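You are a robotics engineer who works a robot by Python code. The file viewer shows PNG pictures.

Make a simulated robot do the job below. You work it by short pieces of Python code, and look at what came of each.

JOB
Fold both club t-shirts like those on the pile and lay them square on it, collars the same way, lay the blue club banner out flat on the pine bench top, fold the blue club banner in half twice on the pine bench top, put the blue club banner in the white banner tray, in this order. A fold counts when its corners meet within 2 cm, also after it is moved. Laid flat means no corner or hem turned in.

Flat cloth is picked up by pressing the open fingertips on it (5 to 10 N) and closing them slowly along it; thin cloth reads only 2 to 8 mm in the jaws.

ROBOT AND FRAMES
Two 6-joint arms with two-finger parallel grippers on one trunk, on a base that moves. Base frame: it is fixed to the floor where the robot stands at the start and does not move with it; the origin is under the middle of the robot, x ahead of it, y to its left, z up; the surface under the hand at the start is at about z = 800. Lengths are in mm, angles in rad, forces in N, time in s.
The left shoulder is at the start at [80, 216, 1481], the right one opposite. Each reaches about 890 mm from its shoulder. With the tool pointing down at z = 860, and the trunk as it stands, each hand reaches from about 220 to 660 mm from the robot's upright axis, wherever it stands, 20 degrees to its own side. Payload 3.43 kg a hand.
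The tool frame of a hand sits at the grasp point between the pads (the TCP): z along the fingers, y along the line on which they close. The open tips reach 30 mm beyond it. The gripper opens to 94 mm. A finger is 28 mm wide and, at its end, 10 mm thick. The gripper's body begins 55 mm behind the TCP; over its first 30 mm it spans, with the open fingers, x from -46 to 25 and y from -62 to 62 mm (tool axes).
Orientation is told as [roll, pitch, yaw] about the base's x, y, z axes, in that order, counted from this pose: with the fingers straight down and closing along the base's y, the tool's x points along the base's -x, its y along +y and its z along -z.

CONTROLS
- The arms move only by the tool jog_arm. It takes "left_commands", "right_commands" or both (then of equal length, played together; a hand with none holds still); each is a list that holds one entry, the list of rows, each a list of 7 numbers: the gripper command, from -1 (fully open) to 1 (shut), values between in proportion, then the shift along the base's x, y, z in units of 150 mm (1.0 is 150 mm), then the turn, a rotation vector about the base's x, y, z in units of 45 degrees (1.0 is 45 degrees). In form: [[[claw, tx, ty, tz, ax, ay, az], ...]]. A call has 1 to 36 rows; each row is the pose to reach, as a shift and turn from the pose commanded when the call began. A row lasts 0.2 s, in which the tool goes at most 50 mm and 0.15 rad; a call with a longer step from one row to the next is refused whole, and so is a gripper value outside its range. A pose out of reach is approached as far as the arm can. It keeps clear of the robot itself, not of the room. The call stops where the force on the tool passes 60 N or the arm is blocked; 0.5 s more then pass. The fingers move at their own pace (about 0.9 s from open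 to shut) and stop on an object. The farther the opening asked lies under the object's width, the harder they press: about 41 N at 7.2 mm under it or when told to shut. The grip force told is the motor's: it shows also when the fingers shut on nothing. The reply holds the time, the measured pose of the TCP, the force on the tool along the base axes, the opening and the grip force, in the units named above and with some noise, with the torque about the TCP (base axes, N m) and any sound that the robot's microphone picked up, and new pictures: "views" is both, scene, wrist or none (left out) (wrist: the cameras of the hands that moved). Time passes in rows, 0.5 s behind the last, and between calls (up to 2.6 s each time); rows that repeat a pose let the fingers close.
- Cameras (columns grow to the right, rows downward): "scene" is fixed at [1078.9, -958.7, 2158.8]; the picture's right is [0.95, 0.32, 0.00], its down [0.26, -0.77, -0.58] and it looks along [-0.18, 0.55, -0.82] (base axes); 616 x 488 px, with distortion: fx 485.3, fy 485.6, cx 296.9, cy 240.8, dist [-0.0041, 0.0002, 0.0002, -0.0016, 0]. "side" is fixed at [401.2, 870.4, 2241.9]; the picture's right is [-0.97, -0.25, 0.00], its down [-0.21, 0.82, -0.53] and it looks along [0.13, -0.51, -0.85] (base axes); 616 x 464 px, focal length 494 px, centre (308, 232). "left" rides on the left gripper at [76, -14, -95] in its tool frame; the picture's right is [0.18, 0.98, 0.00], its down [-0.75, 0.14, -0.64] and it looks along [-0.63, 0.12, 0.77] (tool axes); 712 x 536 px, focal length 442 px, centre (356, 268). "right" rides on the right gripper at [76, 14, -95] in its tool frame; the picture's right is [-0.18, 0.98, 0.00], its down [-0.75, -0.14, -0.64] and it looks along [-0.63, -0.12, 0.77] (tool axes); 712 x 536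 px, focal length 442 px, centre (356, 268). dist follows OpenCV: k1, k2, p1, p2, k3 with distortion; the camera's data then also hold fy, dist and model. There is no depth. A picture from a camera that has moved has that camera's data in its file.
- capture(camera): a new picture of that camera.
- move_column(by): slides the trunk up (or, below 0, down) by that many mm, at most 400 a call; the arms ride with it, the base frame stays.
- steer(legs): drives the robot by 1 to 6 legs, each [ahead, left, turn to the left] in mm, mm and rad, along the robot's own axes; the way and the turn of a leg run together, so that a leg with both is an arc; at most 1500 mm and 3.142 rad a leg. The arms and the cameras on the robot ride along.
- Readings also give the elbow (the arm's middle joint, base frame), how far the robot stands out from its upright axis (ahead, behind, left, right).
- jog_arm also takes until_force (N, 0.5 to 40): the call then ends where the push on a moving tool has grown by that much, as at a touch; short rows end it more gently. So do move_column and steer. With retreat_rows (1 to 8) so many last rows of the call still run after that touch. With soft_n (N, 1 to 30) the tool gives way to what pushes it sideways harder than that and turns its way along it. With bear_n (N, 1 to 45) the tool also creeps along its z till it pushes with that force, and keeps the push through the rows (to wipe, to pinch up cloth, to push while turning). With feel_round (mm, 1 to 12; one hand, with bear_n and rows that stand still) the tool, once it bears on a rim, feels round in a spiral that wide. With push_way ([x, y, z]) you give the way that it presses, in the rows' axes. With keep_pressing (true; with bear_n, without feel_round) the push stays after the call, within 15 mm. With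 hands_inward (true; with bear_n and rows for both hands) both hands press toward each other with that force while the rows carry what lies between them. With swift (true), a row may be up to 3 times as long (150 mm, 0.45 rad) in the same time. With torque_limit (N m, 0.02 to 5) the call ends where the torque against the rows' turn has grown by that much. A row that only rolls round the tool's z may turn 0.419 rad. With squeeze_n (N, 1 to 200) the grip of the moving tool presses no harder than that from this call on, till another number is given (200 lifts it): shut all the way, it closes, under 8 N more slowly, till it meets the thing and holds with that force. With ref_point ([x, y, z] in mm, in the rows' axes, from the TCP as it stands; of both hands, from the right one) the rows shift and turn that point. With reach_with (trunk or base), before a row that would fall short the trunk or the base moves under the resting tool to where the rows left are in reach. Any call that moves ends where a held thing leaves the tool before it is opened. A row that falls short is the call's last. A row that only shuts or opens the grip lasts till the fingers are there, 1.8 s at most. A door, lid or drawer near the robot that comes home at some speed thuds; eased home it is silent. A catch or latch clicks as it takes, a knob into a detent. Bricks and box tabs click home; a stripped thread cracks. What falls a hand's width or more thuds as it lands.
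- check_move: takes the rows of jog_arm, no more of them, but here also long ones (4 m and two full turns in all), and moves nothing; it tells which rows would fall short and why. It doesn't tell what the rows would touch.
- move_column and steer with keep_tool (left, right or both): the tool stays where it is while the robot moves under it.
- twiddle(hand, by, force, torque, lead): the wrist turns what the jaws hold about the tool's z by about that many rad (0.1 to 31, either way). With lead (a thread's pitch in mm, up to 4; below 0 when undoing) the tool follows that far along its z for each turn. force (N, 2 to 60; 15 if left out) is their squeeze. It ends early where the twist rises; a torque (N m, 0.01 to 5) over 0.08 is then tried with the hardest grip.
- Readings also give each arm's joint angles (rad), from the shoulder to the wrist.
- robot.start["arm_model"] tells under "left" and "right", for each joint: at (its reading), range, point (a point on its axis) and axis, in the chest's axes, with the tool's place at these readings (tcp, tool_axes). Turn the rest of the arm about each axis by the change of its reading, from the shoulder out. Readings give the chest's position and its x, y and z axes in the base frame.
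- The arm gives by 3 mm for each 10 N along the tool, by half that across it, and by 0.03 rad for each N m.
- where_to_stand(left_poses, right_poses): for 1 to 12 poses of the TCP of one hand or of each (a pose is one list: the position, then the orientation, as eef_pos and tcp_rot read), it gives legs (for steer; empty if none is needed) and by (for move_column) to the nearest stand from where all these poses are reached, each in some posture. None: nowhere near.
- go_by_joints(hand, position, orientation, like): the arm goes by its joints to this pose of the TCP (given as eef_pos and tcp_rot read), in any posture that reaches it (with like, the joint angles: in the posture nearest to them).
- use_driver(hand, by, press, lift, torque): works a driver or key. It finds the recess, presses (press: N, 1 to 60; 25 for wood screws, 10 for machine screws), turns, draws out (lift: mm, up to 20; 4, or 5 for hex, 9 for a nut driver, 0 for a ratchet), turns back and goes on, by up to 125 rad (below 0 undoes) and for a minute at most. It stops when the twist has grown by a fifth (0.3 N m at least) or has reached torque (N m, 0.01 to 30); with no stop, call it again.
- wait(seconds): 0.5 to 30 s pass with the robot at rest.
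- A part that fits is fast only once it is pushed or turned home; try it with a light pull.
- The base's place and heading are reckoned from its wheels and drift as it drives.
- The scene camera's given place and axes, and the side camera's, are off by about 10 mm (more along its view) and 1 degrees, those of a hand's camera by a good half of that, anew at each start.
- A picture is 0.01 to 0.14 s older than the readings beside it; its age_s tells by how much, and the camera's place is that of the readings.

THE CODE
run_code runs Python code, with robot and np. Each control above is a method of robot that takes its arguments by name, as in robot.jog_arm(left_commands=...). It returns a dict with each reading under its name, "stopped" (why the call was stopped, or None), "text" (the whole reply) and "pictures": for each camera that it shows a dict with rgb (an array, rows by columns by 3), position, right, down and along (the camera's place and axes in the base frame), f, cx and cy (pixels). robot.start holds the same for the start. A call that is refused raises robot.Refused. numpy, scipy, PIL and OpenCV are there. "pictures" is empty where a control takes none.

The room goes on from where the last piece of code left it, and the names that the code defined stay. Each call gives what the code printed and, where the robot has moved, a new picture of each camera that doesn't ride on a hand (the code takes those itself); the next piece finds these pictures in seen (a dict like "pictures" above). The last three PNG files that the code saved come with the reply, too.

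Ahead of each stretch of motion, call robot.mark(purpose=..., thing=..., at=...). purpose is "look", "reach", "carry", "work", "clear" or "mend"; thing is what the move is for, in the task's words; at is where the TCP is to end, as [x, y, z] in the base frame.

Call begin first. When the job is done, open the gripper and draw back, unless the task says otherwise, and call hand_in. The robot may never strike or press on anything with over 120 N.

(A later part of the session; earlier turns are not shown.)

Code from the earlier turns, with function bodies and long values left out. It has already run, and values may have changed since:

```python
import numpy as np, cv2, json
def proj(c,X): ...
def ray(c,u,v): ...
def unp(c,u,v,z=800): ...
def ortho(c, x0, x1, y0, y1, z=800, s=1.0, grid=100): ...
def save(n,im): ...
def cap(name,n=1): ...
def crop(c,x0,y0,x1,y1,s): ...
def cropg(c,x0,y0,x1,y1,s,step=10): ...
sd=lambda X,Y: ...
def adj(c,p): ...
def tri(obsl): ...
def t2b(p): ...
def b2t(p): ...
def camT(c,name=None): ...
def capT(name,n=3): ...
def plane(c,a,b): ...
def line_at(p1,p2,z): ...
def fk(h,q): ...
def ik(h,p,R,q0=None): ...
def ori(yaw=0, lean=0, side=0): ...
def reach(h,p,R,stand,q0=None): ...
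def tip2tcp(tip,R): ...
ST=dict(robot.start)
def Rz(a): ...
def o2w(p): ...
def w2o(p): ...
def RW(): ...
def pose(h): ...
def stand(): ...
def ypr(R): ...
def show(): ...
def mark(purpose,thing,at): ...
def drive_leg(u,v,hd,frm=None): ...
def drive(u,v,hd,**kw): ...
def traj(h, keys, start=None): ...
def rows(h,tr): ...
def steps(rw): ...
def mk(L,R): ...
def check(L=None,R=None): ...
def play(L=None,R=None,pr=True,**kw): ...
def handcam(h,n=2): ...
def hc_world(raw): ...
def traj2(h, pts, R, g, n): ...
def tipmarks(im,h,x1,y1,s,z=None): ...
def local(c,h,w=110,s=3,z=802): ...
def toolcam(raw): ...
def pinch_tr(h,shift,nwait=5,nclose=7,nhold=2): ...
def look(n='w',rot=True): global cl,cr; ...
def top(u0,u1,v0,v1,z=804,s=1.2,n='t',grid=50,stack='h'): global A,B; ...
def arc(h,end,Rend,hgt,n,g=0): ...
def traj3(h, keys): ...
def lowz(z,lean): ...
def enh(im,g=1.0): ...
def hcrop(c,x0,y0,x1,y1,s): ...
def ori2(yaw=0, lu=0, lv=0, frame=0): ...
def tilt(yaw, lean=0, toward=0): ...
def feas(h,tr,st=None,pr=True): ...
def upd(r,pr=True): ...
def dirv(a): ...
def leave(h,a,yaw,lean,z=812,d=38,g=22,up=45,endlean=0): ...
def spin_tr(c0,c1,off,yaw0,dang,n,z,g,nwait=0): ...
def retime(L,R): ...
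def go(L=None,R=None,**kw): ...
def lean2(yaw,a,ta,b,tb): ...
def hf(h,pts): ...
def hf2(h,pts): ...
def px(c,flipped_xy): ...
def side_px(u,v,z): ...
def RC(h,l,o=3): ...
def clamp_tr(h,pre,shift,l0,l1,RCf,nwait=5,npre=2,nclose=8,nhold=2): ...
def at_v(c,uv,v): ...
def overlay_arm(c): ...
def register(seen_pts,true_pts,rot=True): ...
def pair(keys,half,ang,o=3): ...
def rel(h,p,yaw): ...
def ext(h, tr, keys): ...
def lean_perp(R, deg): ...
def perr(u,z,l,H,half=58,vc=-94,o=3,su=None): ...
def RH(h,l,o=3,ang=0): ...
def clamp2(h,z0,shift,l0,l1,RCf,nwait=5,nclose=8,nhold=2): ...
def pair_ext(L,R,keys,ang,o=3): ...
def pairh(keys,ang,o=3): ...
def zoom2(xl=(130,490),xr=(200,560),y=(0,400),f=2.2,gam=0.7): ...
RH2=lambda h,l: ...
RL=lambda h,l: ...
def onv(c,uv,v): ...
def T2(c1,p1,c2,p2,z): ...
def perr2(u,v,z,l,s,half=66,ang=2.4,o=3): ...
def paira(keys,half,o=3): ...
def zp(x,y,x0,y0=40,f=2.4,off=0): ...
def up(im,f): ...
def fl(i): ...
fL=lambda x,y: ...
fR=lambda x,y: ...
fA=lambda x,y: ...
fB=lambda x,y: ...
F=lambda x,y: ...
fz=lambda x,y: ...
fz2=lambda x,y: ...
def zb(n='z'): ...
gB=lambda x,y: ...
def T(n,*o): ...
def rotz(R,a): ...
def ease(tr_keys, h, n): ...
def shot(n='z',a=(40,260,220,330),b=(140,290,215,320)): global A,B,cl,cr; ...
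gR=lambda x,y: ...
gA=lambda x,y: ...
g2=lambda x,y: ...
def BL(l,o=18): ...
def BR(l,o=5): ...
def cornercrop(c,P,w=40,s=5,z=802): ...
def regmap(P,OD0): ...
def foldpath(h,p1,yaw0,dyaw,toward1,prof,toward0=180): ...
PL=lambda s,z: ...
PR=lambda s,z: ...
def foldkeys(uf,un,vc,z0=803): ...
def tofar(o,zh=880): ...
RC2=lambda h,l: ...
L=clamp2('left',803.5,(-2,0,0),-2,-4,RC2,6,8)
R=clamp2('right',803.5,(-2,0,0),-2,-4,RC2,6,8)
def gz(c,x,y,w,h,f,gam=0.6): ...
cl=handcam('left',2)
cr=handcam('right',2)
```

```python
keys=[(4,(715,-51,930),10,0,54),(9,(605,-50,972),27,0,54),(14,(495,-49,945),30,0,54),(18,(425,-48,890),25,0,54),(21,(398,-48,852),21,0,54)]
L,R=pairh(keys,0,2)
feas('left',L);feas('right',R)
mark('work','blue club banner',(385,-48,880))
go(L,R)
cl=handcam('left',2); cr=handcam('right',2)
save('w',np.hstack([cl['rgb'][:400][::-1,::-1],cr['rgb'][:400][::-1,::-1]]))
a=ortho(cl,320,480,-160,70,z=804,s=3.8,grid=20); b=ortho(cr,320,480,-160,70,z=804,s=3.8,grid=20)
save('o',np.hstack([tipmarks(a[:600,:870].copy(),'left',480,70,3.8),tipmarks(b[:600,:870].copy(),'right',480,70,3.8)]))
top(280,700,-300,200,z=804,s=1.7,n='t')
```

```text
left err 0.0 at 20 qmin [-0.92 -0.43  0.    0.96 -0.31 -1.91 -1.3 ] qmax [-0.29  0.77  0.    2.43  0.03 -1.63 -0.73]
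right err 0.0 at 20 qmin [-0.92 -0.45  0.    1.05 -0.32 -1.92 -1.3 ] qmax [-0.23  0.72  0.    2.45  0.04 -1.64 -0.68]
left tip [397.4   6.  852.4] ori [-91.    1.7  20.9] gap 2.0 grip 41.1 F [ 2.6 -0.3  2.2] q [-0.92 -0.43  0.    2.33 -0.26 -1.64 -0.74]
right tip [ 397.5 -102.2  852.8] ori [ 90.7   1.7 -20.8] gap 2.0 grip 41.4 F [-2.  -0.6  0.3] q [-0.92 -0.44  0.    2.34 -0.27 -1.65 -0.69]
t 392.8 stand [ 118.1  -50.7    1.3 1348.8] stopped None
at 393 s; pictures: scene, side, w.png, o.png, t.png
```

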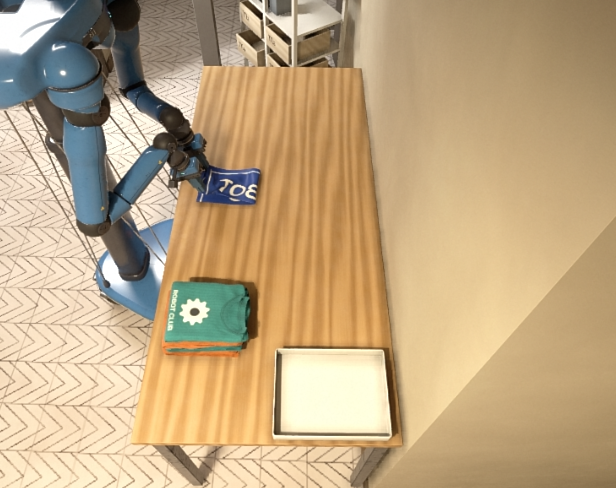

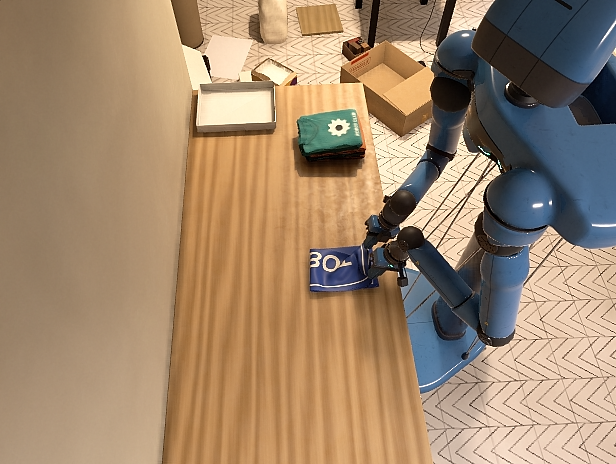

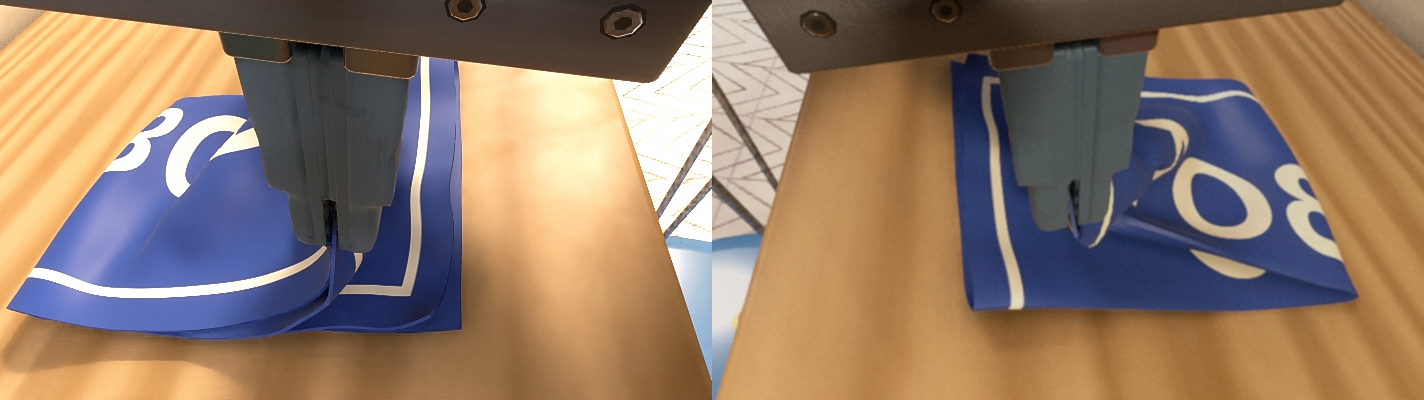

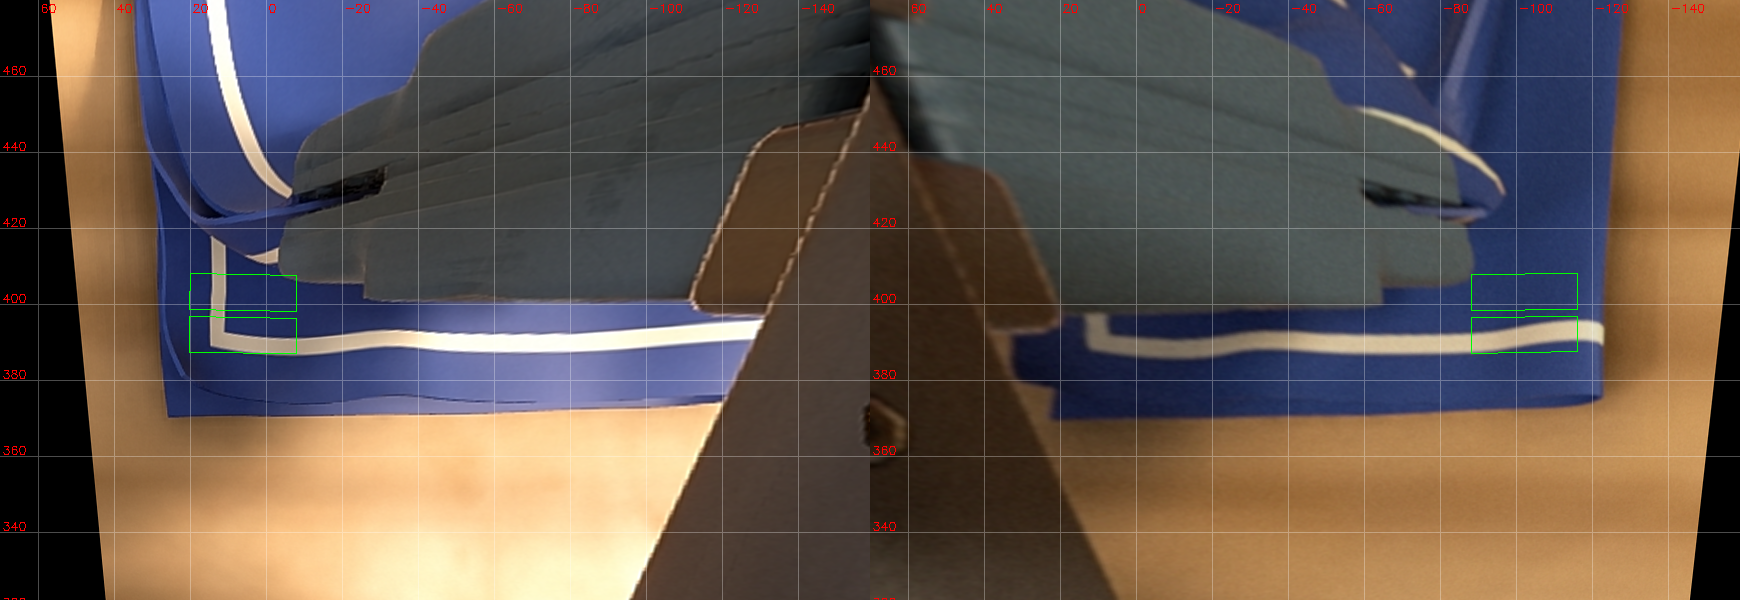

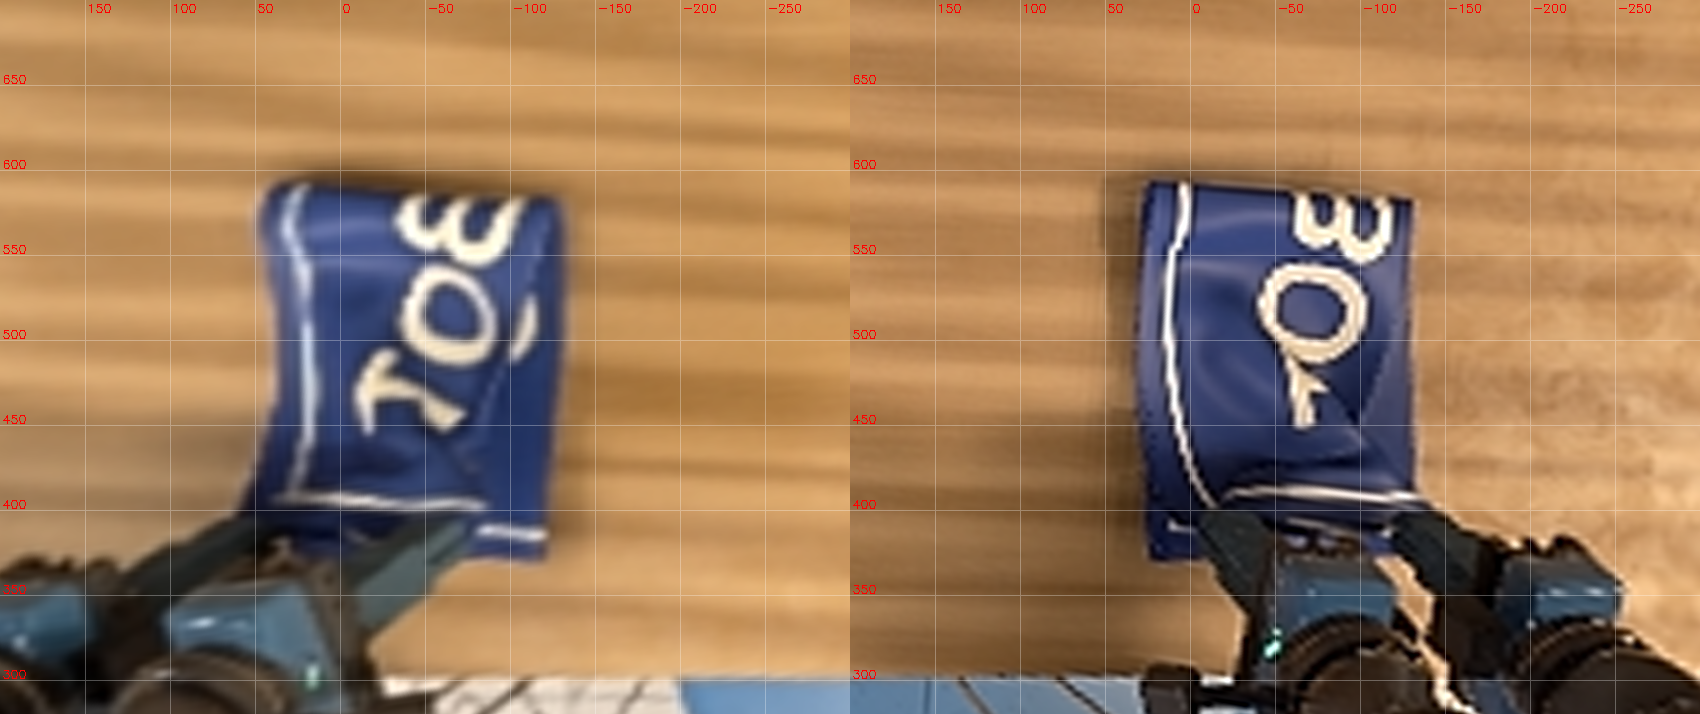

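```python
cr=handcam('right',5); cl=handcam('left',3)
save('w',gz(cr,220,30,460,300,3.6,0.6))
save('w2',gz(cl,0,60,480,300,3.4,0.8))
A=capT('scene',6);B=capT('side',6)
def crop(c,P,w,f):
    x,y=proj(c,np.array(P,float)).astype(int); return up(c['rgb'][y-w:y+w,x-w:x+w],f)
save('t',np.hstack([crop(A,(480,-50,815),42,10),crop(B,(480,-50,815),42,10)]))
```

```text
at 393 s; pictures: w.png, w2.png, t.png
```

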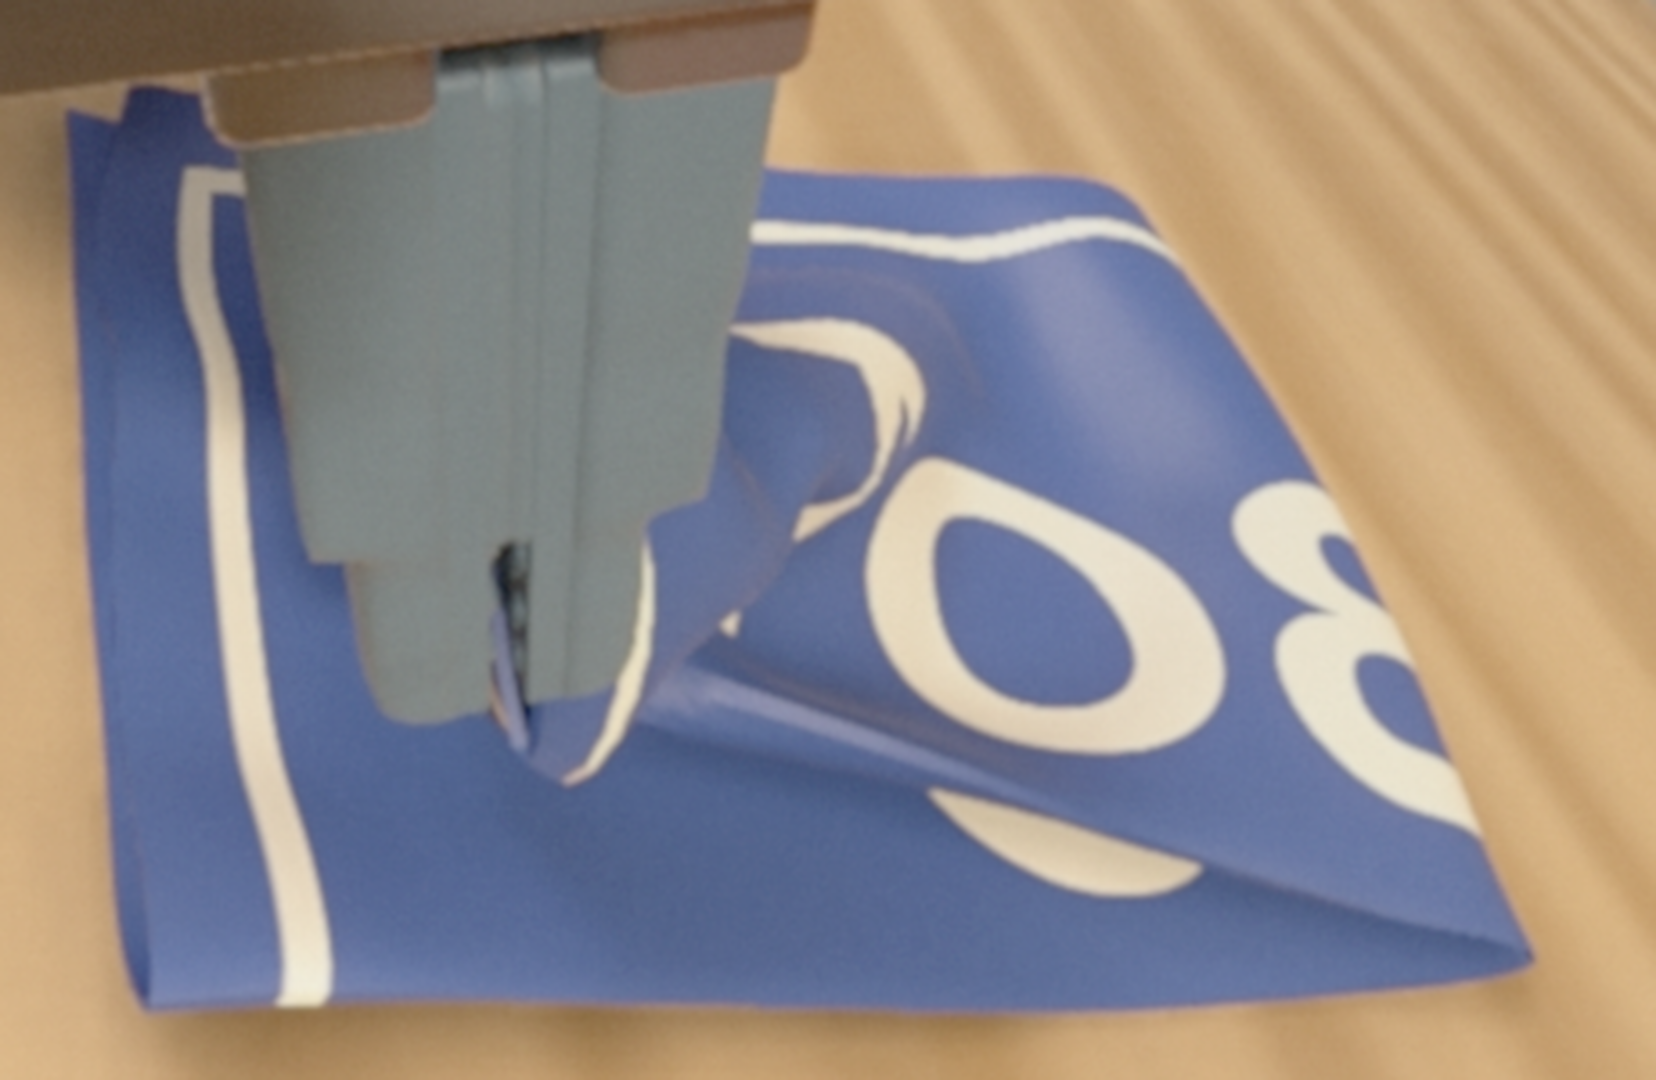

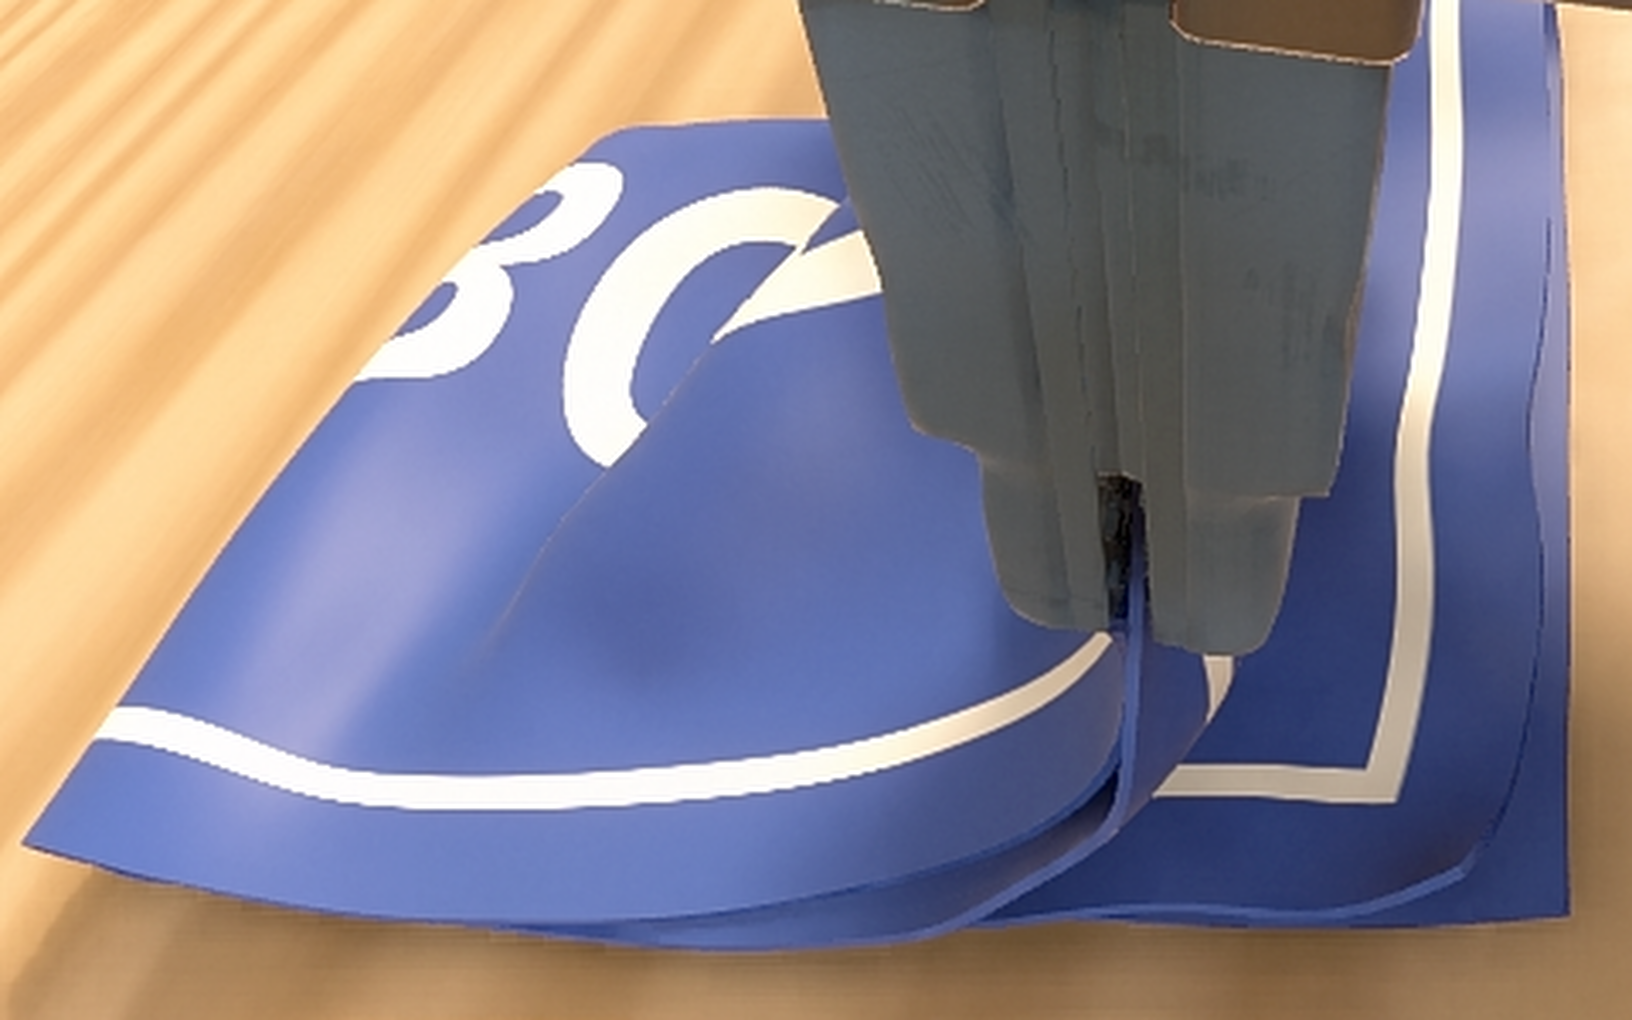

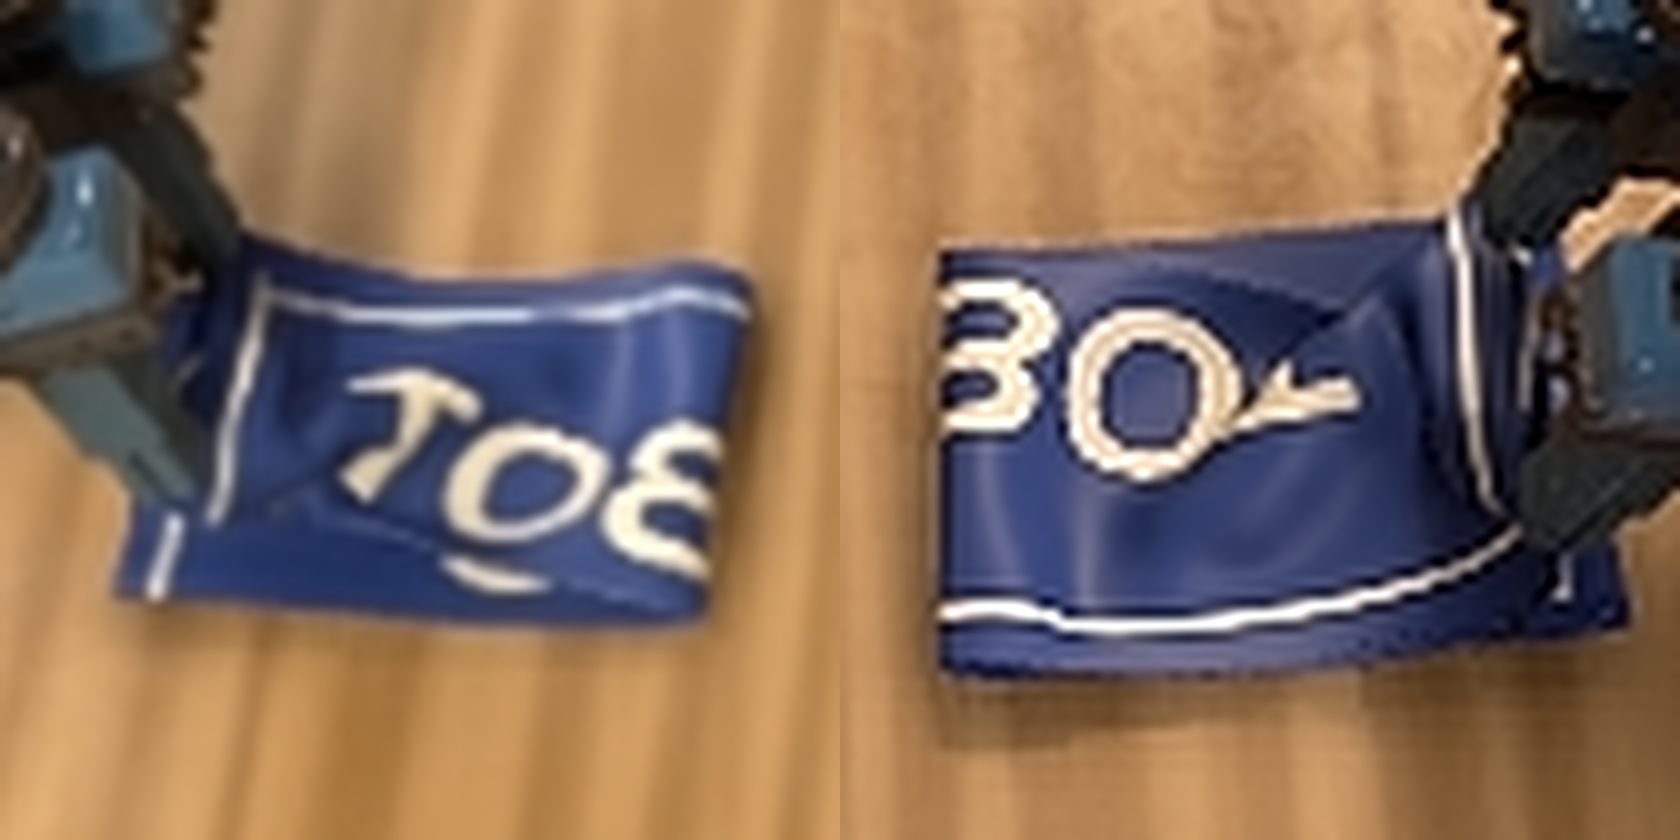

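```python
L=traj3('left',[(3,(393,5,830),RH('left',21,2),0),(6,(391,4.5,812),RH('left',20,2),0)])
R=traj3('right',[(3,(388,-103,830),RH('right',21,2),0),(6,(384,-103.5,812),RH('right',20,2),0)])
mark('work','blue club banner',(378,-50,840))
go(L,R)
cl=handcam('left',2); cr=handcam('right',3)
save('w',np.hstack([gz(cl,0,0,560,400,1.6,0.85),gz(cr,152,0,560,400,1.6,0.7)]))
a=ortho(cl,330,490,-160,70,z=806,s=3.8,grid=20); b=ortho(cr,330,490,-160,70,z=806,s=3.8,grid=20)
save('o',np.hstack([tipmarks(a[:600,:870].copy(),'left',490,70,3.8),tipmarks(b[:600,:870].copy(),'right',490,70,3.8)]))
top(320,640,-200,100,z=808,s=2.8,n='t')
```

```text
left tip [391.6   4.1 812.4] ori [-90.6   2.1  20.5] gap 2.0 grip 40.7 F [ 3.7 -1.4  2.2] q [-0.94 -0.46  0.    2.22 -0.26 -1.52 -0.68]
right tip [ 384.2 -103.2  812.2] ori [ 90.7   1.6 -20.6] gap 2.0 grip 41.1 F [ 1.4 -0.7  2.2] q [-0.98 -0.48  0.    2.24 -0.28 -1.53 -0.6 ]
t 394.5 stand [ 118.1  -50.7    1.3 1348.8] stopped None
at 396 s; pictures: scene, side, w.png, o.png, t.png
```

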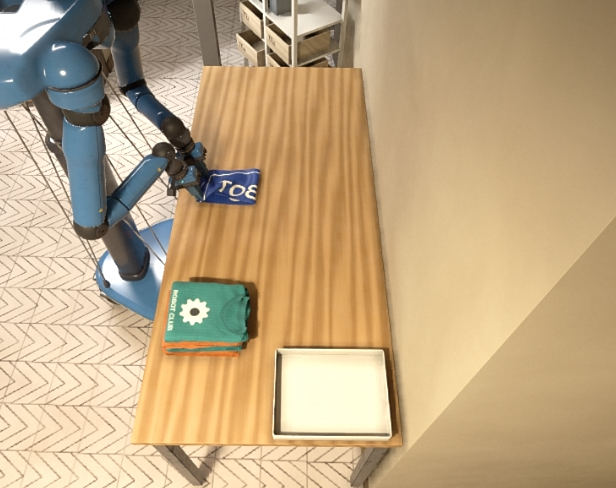

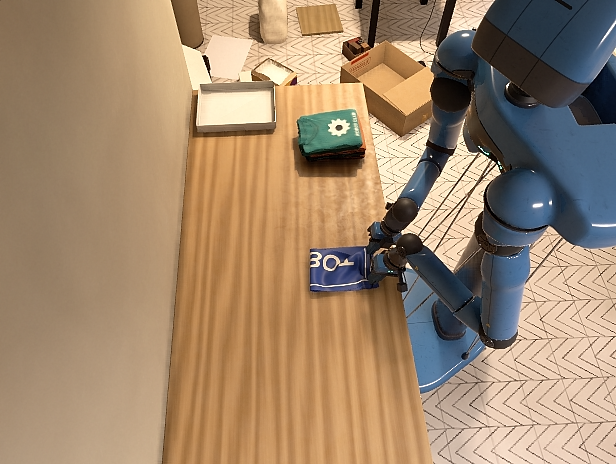

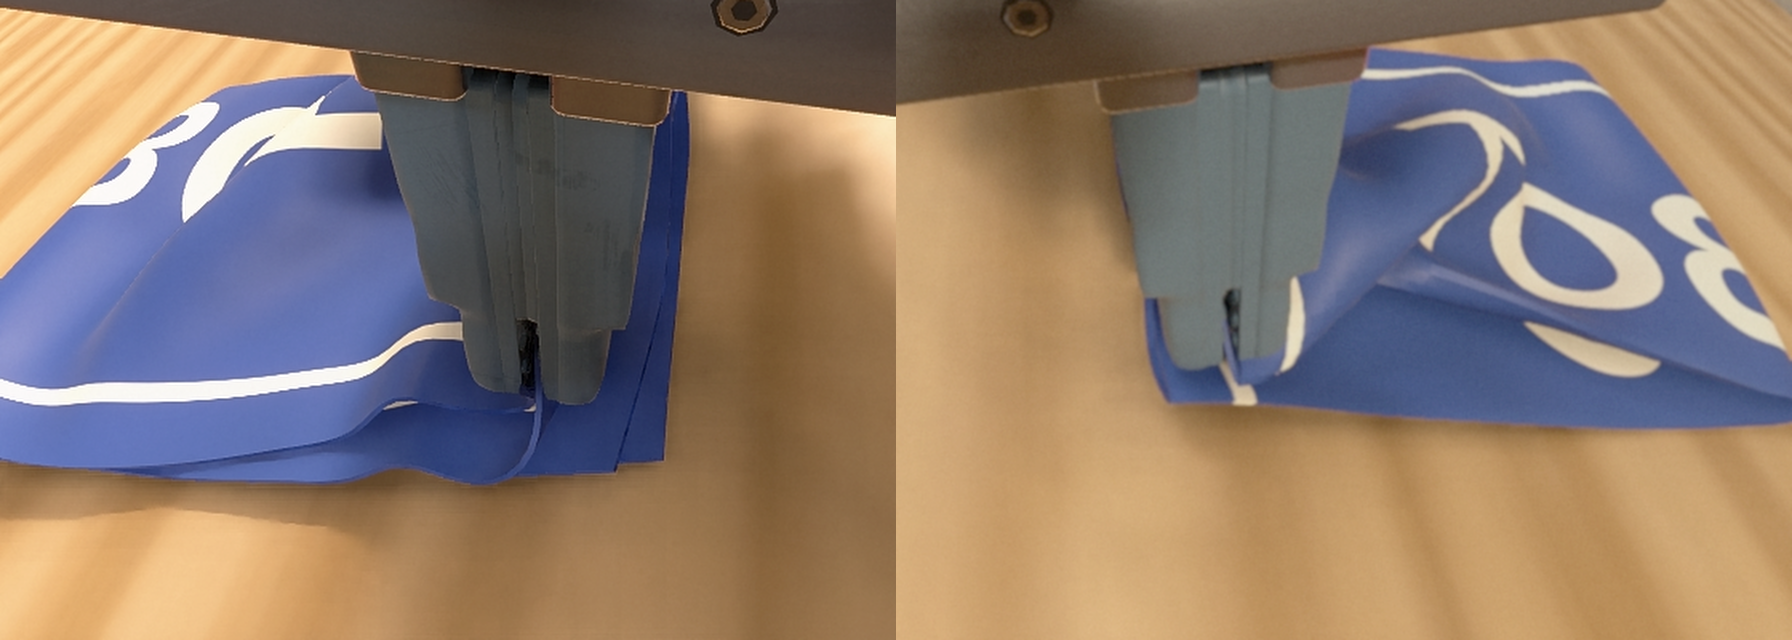

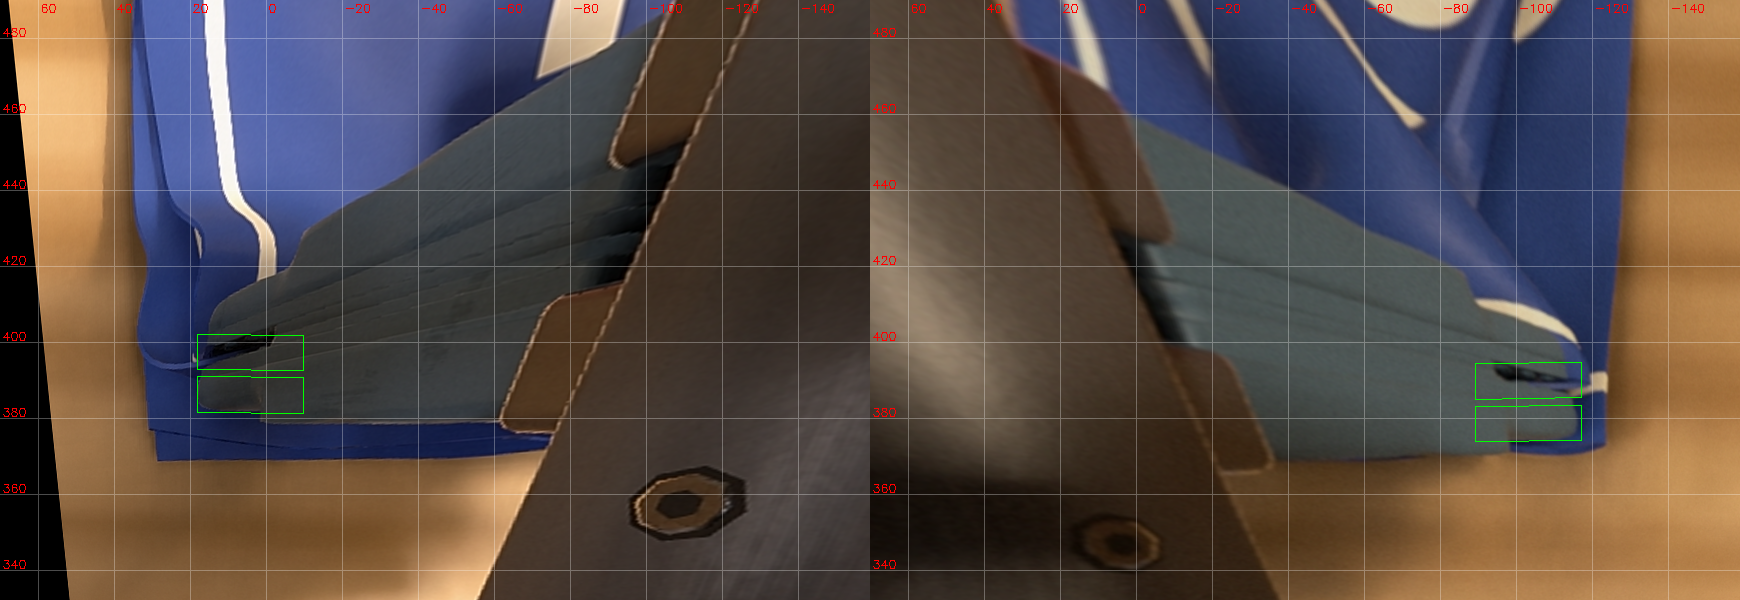

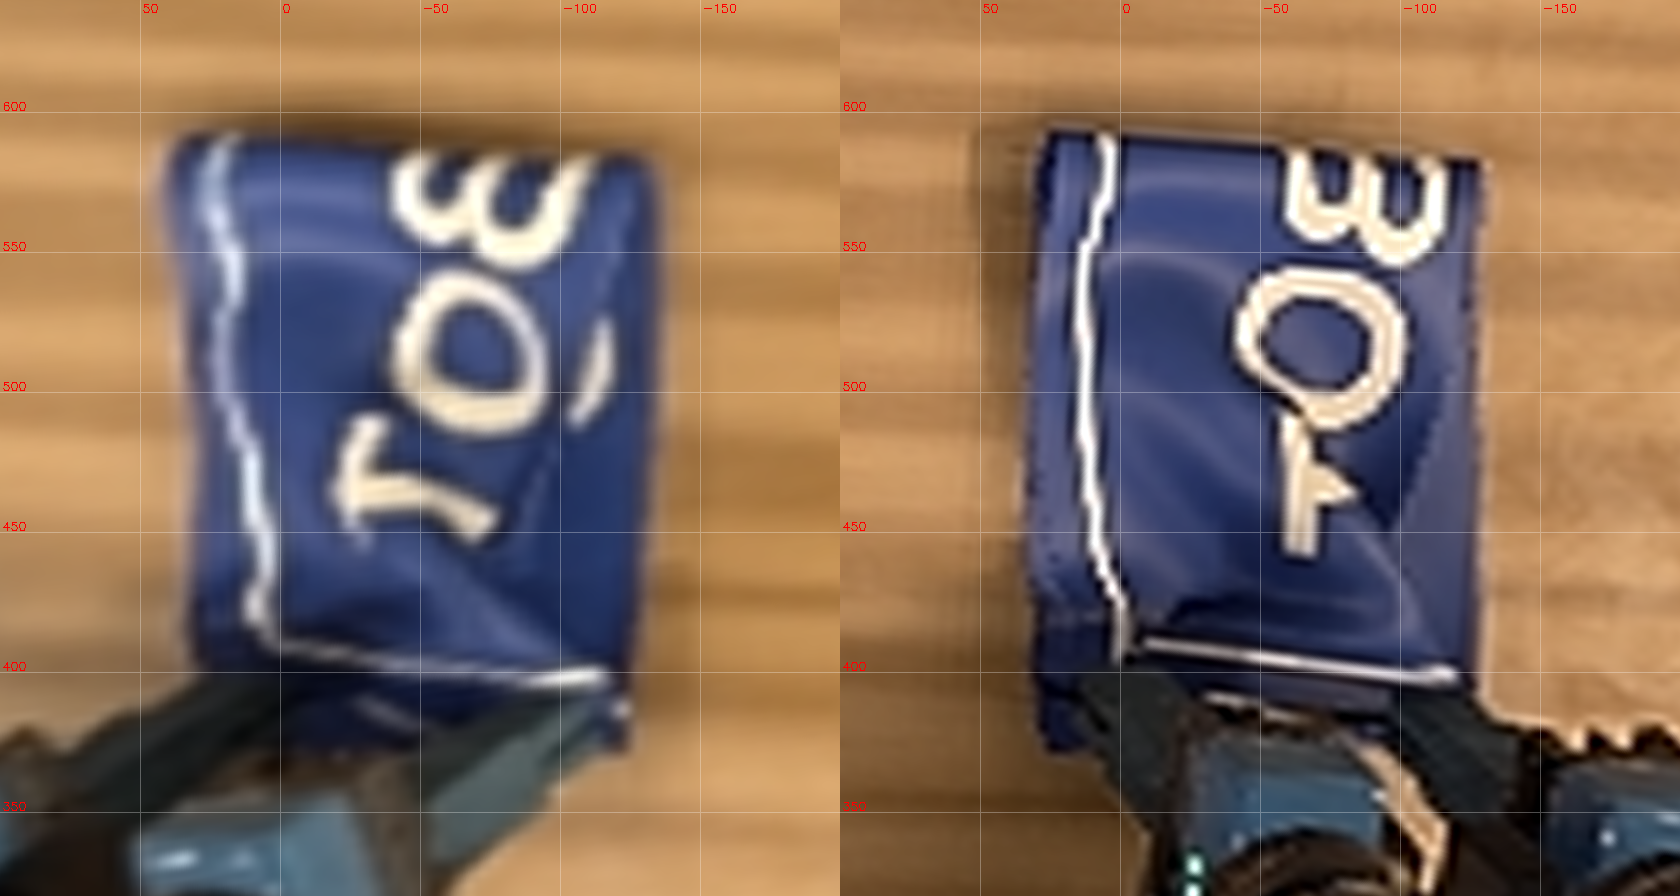

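```python
L=traj3('left',[(2,(387,4.5,816),RH('left',19,2),0),(5,(384,4.5,812),RH('left',18,2),0)])
R=traj3('right',[(2,(380,-103.5,816),RH('right',16,2),0),(5,(377,-104,810),RH('right',8,2),0)])
mark('work','blue club banner',(373,-50,840))
go(L,R)
p,Rm=pose('right')
go(None,[(np.r_[p[:2],806],RH('right',8,2),0)]*5,bear_n=14,keep_pressing=True)
cl=handcam('left',2); cr=handcam('right',3)
save('w',np.hstack([gz(cl,0,0,560,400,1.6,0.85),gz(cr,152,0,560,400,1.6,0.7)]))
a=ortho(cl,330,490,-160,70,z=806,s=3.8,grid=20); b=ortho(cr,330,490,-160,70,z=806,s=3.8,grid=20)
save('o',np.hstack([tipmarks(a[:600,:870].copy(),'left',490,70,3.8),tipmarks(b[:600,:870].copy(),'right',490,70,3.8)]))
```

```text
left tip [383.7   4.6 812.4] ori [-90.6   1.7  17.7] gap 2.0 grip 41.2 F [ 3.  -0.9  0.2] q [-0.93 -0.45  0.    2.23 -0.22 -1.56 -0.69]
right tip [ 377.7 -103.7  811. ] ori [90.2  2.2 -7.6] gap 2.0 grip 41.1 F [0.  2.3 1.9] q [-0.79 -0.4   0.    2.22 -0.07 -1.7  -0.77]
t 397.1 stand [ 118.1  -50.7    1.3 1348.8] stopped None
  | left_mean force: [3.03, 0.06, -0.26] | right_mean force: [0.82, -1.48, 13.8] | right_still pressing with: 14
left tip [382.9   4.4 812.4] ori [-90.6   1.6  17.7] gap 2.0 grip 41.0 F [ 3.  -0.8 -0.3] q [-0.93 -0.45  0.    2.23 -0.22 -1.56 -0.69]
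right tip [ 377.9 -103.3  806.3] ori [90.3  2.1 -8.2] gap 2.0 grip 40.7 F [ 0.4 -2.5 15.6] q [-0.8  -0.4   0.    2.21 -0.08 -1.68 -0.76]
t 398.3 stand [ 118.   -50.8    1.3 1348.9] stopped None
at 398 s; pictures: scene, side, w.png, o.png
```

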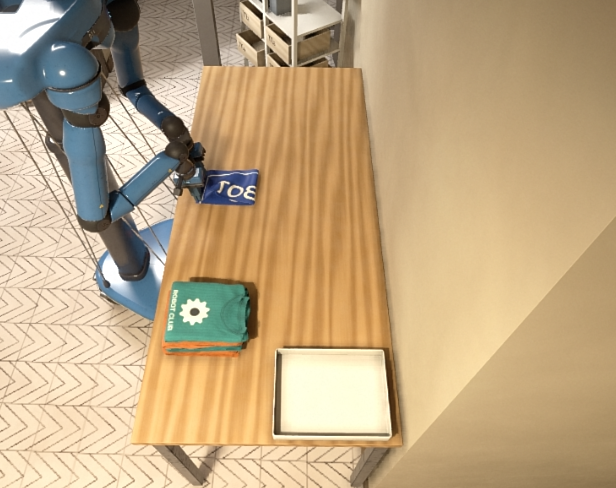

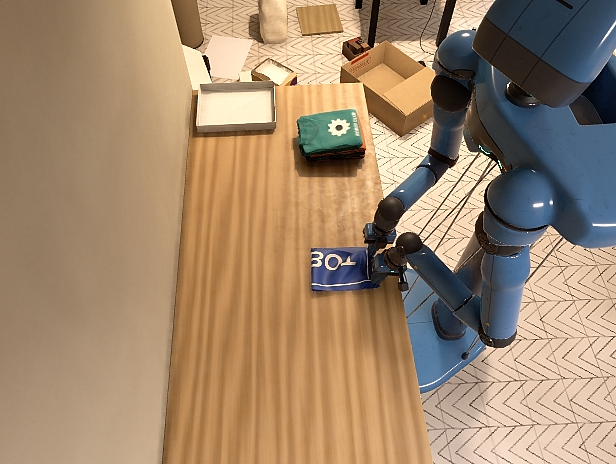

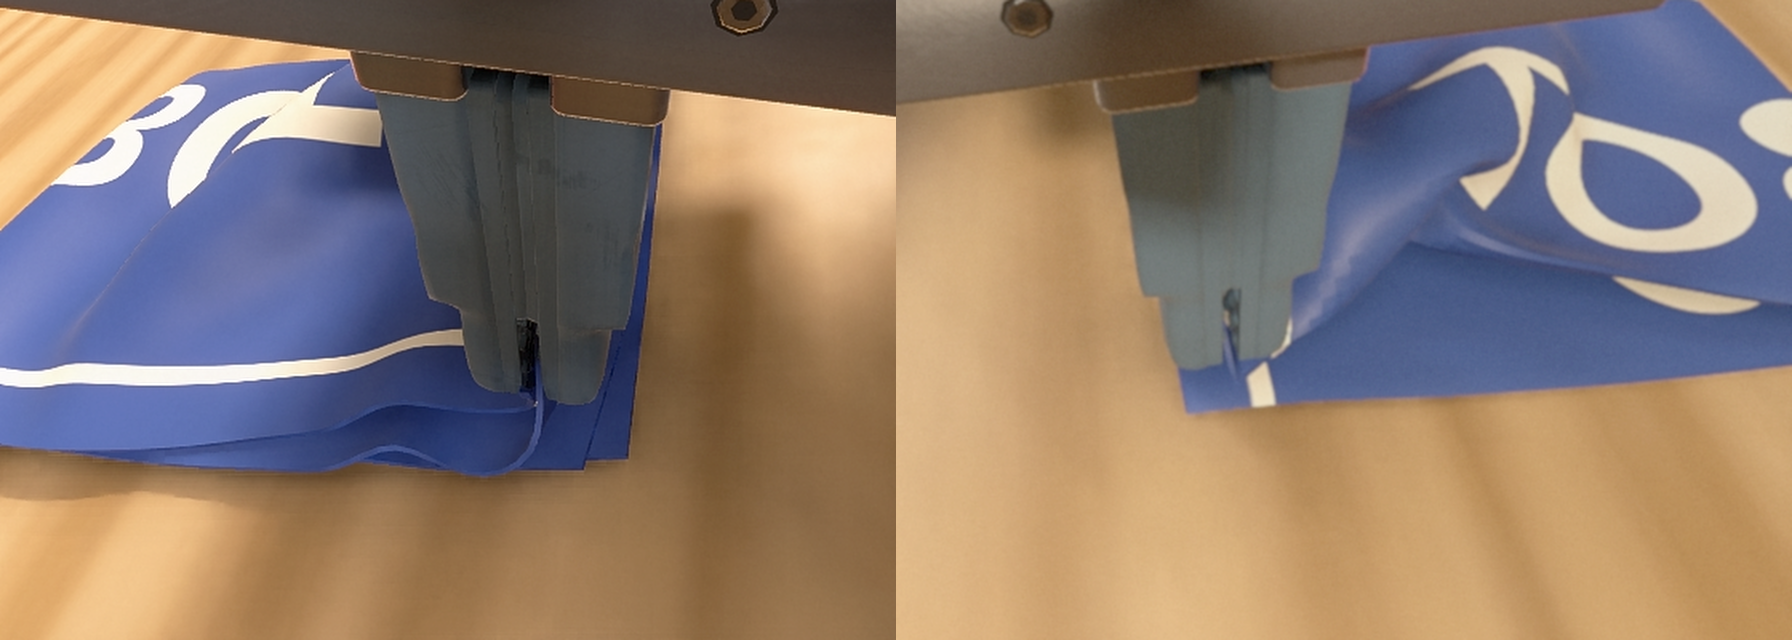

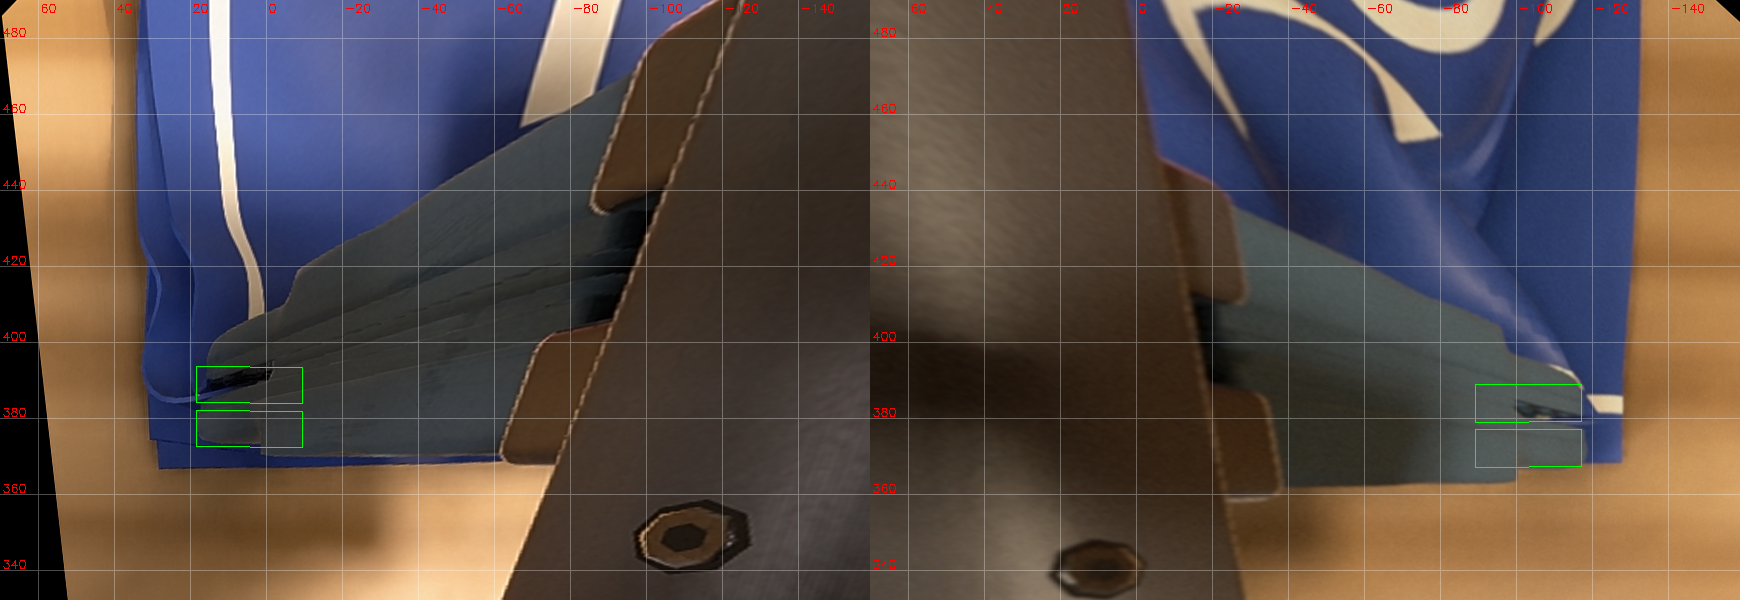

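```python
L=traj3('left',[(1,(379,4.5,811.5),RH('left',13,2),15),(3,(368,4.5,811.5),RH('left',6,2),28),(5,(366,4.5,812),RH('left',5,2),28),(8,(364,6,835),RH('left',6,2),28),(10,(385,10,858),RH('left',12,2),24)])
mark('clear','blue club banner',(380,10,887))
go(L,None)
cl=handcam('left',2); cr=handcam('right',3)
save('w',np.hstack([gz(cl,0,0,560,400,1.6,0.85),gz(cr,152,0,560,400,1.6,0.7)]))
a=ortho(cl,330,490,-160,70,z=806,s=3.8,grid=20); b=ortho(cr,330,490,-160,70,z=806,s=3.8,grid=20)
save('o',np.hstack([tipmarks(a[:600,:870].copy(),'left',490,70,3.8),tipmarks(b[:600,:870].copy(),'right',490,70,3.8)]))
top(320,640,-200,100,z=808,s=2.8,n='t')
```

```text
| right_still pressing with: 14
left tip [385.4  10.4 857.9] ori [-90.5   1.9  12. ] gap 25.1 grip 0.1 F [ 1.5  1.2 -0.6] q [-0.82 -0.38  0.    2.35 -0.13 -1.79 -0.82]
right tip [ 377.9 -103.3  806.3] ori [90.3  2.  -8.1] gap 2.0 grip 41.4 F [ 0.4 -2.7 14.8] q [-0.8  -0.4   0.    2.21 -0.08 -1.68 -0.76]
t 400.9 stand [ 118.1  -50.7    1.3 1348.8] stopped None
at 401 s; pictures: scene, side, w.png, o.png, t.png
```

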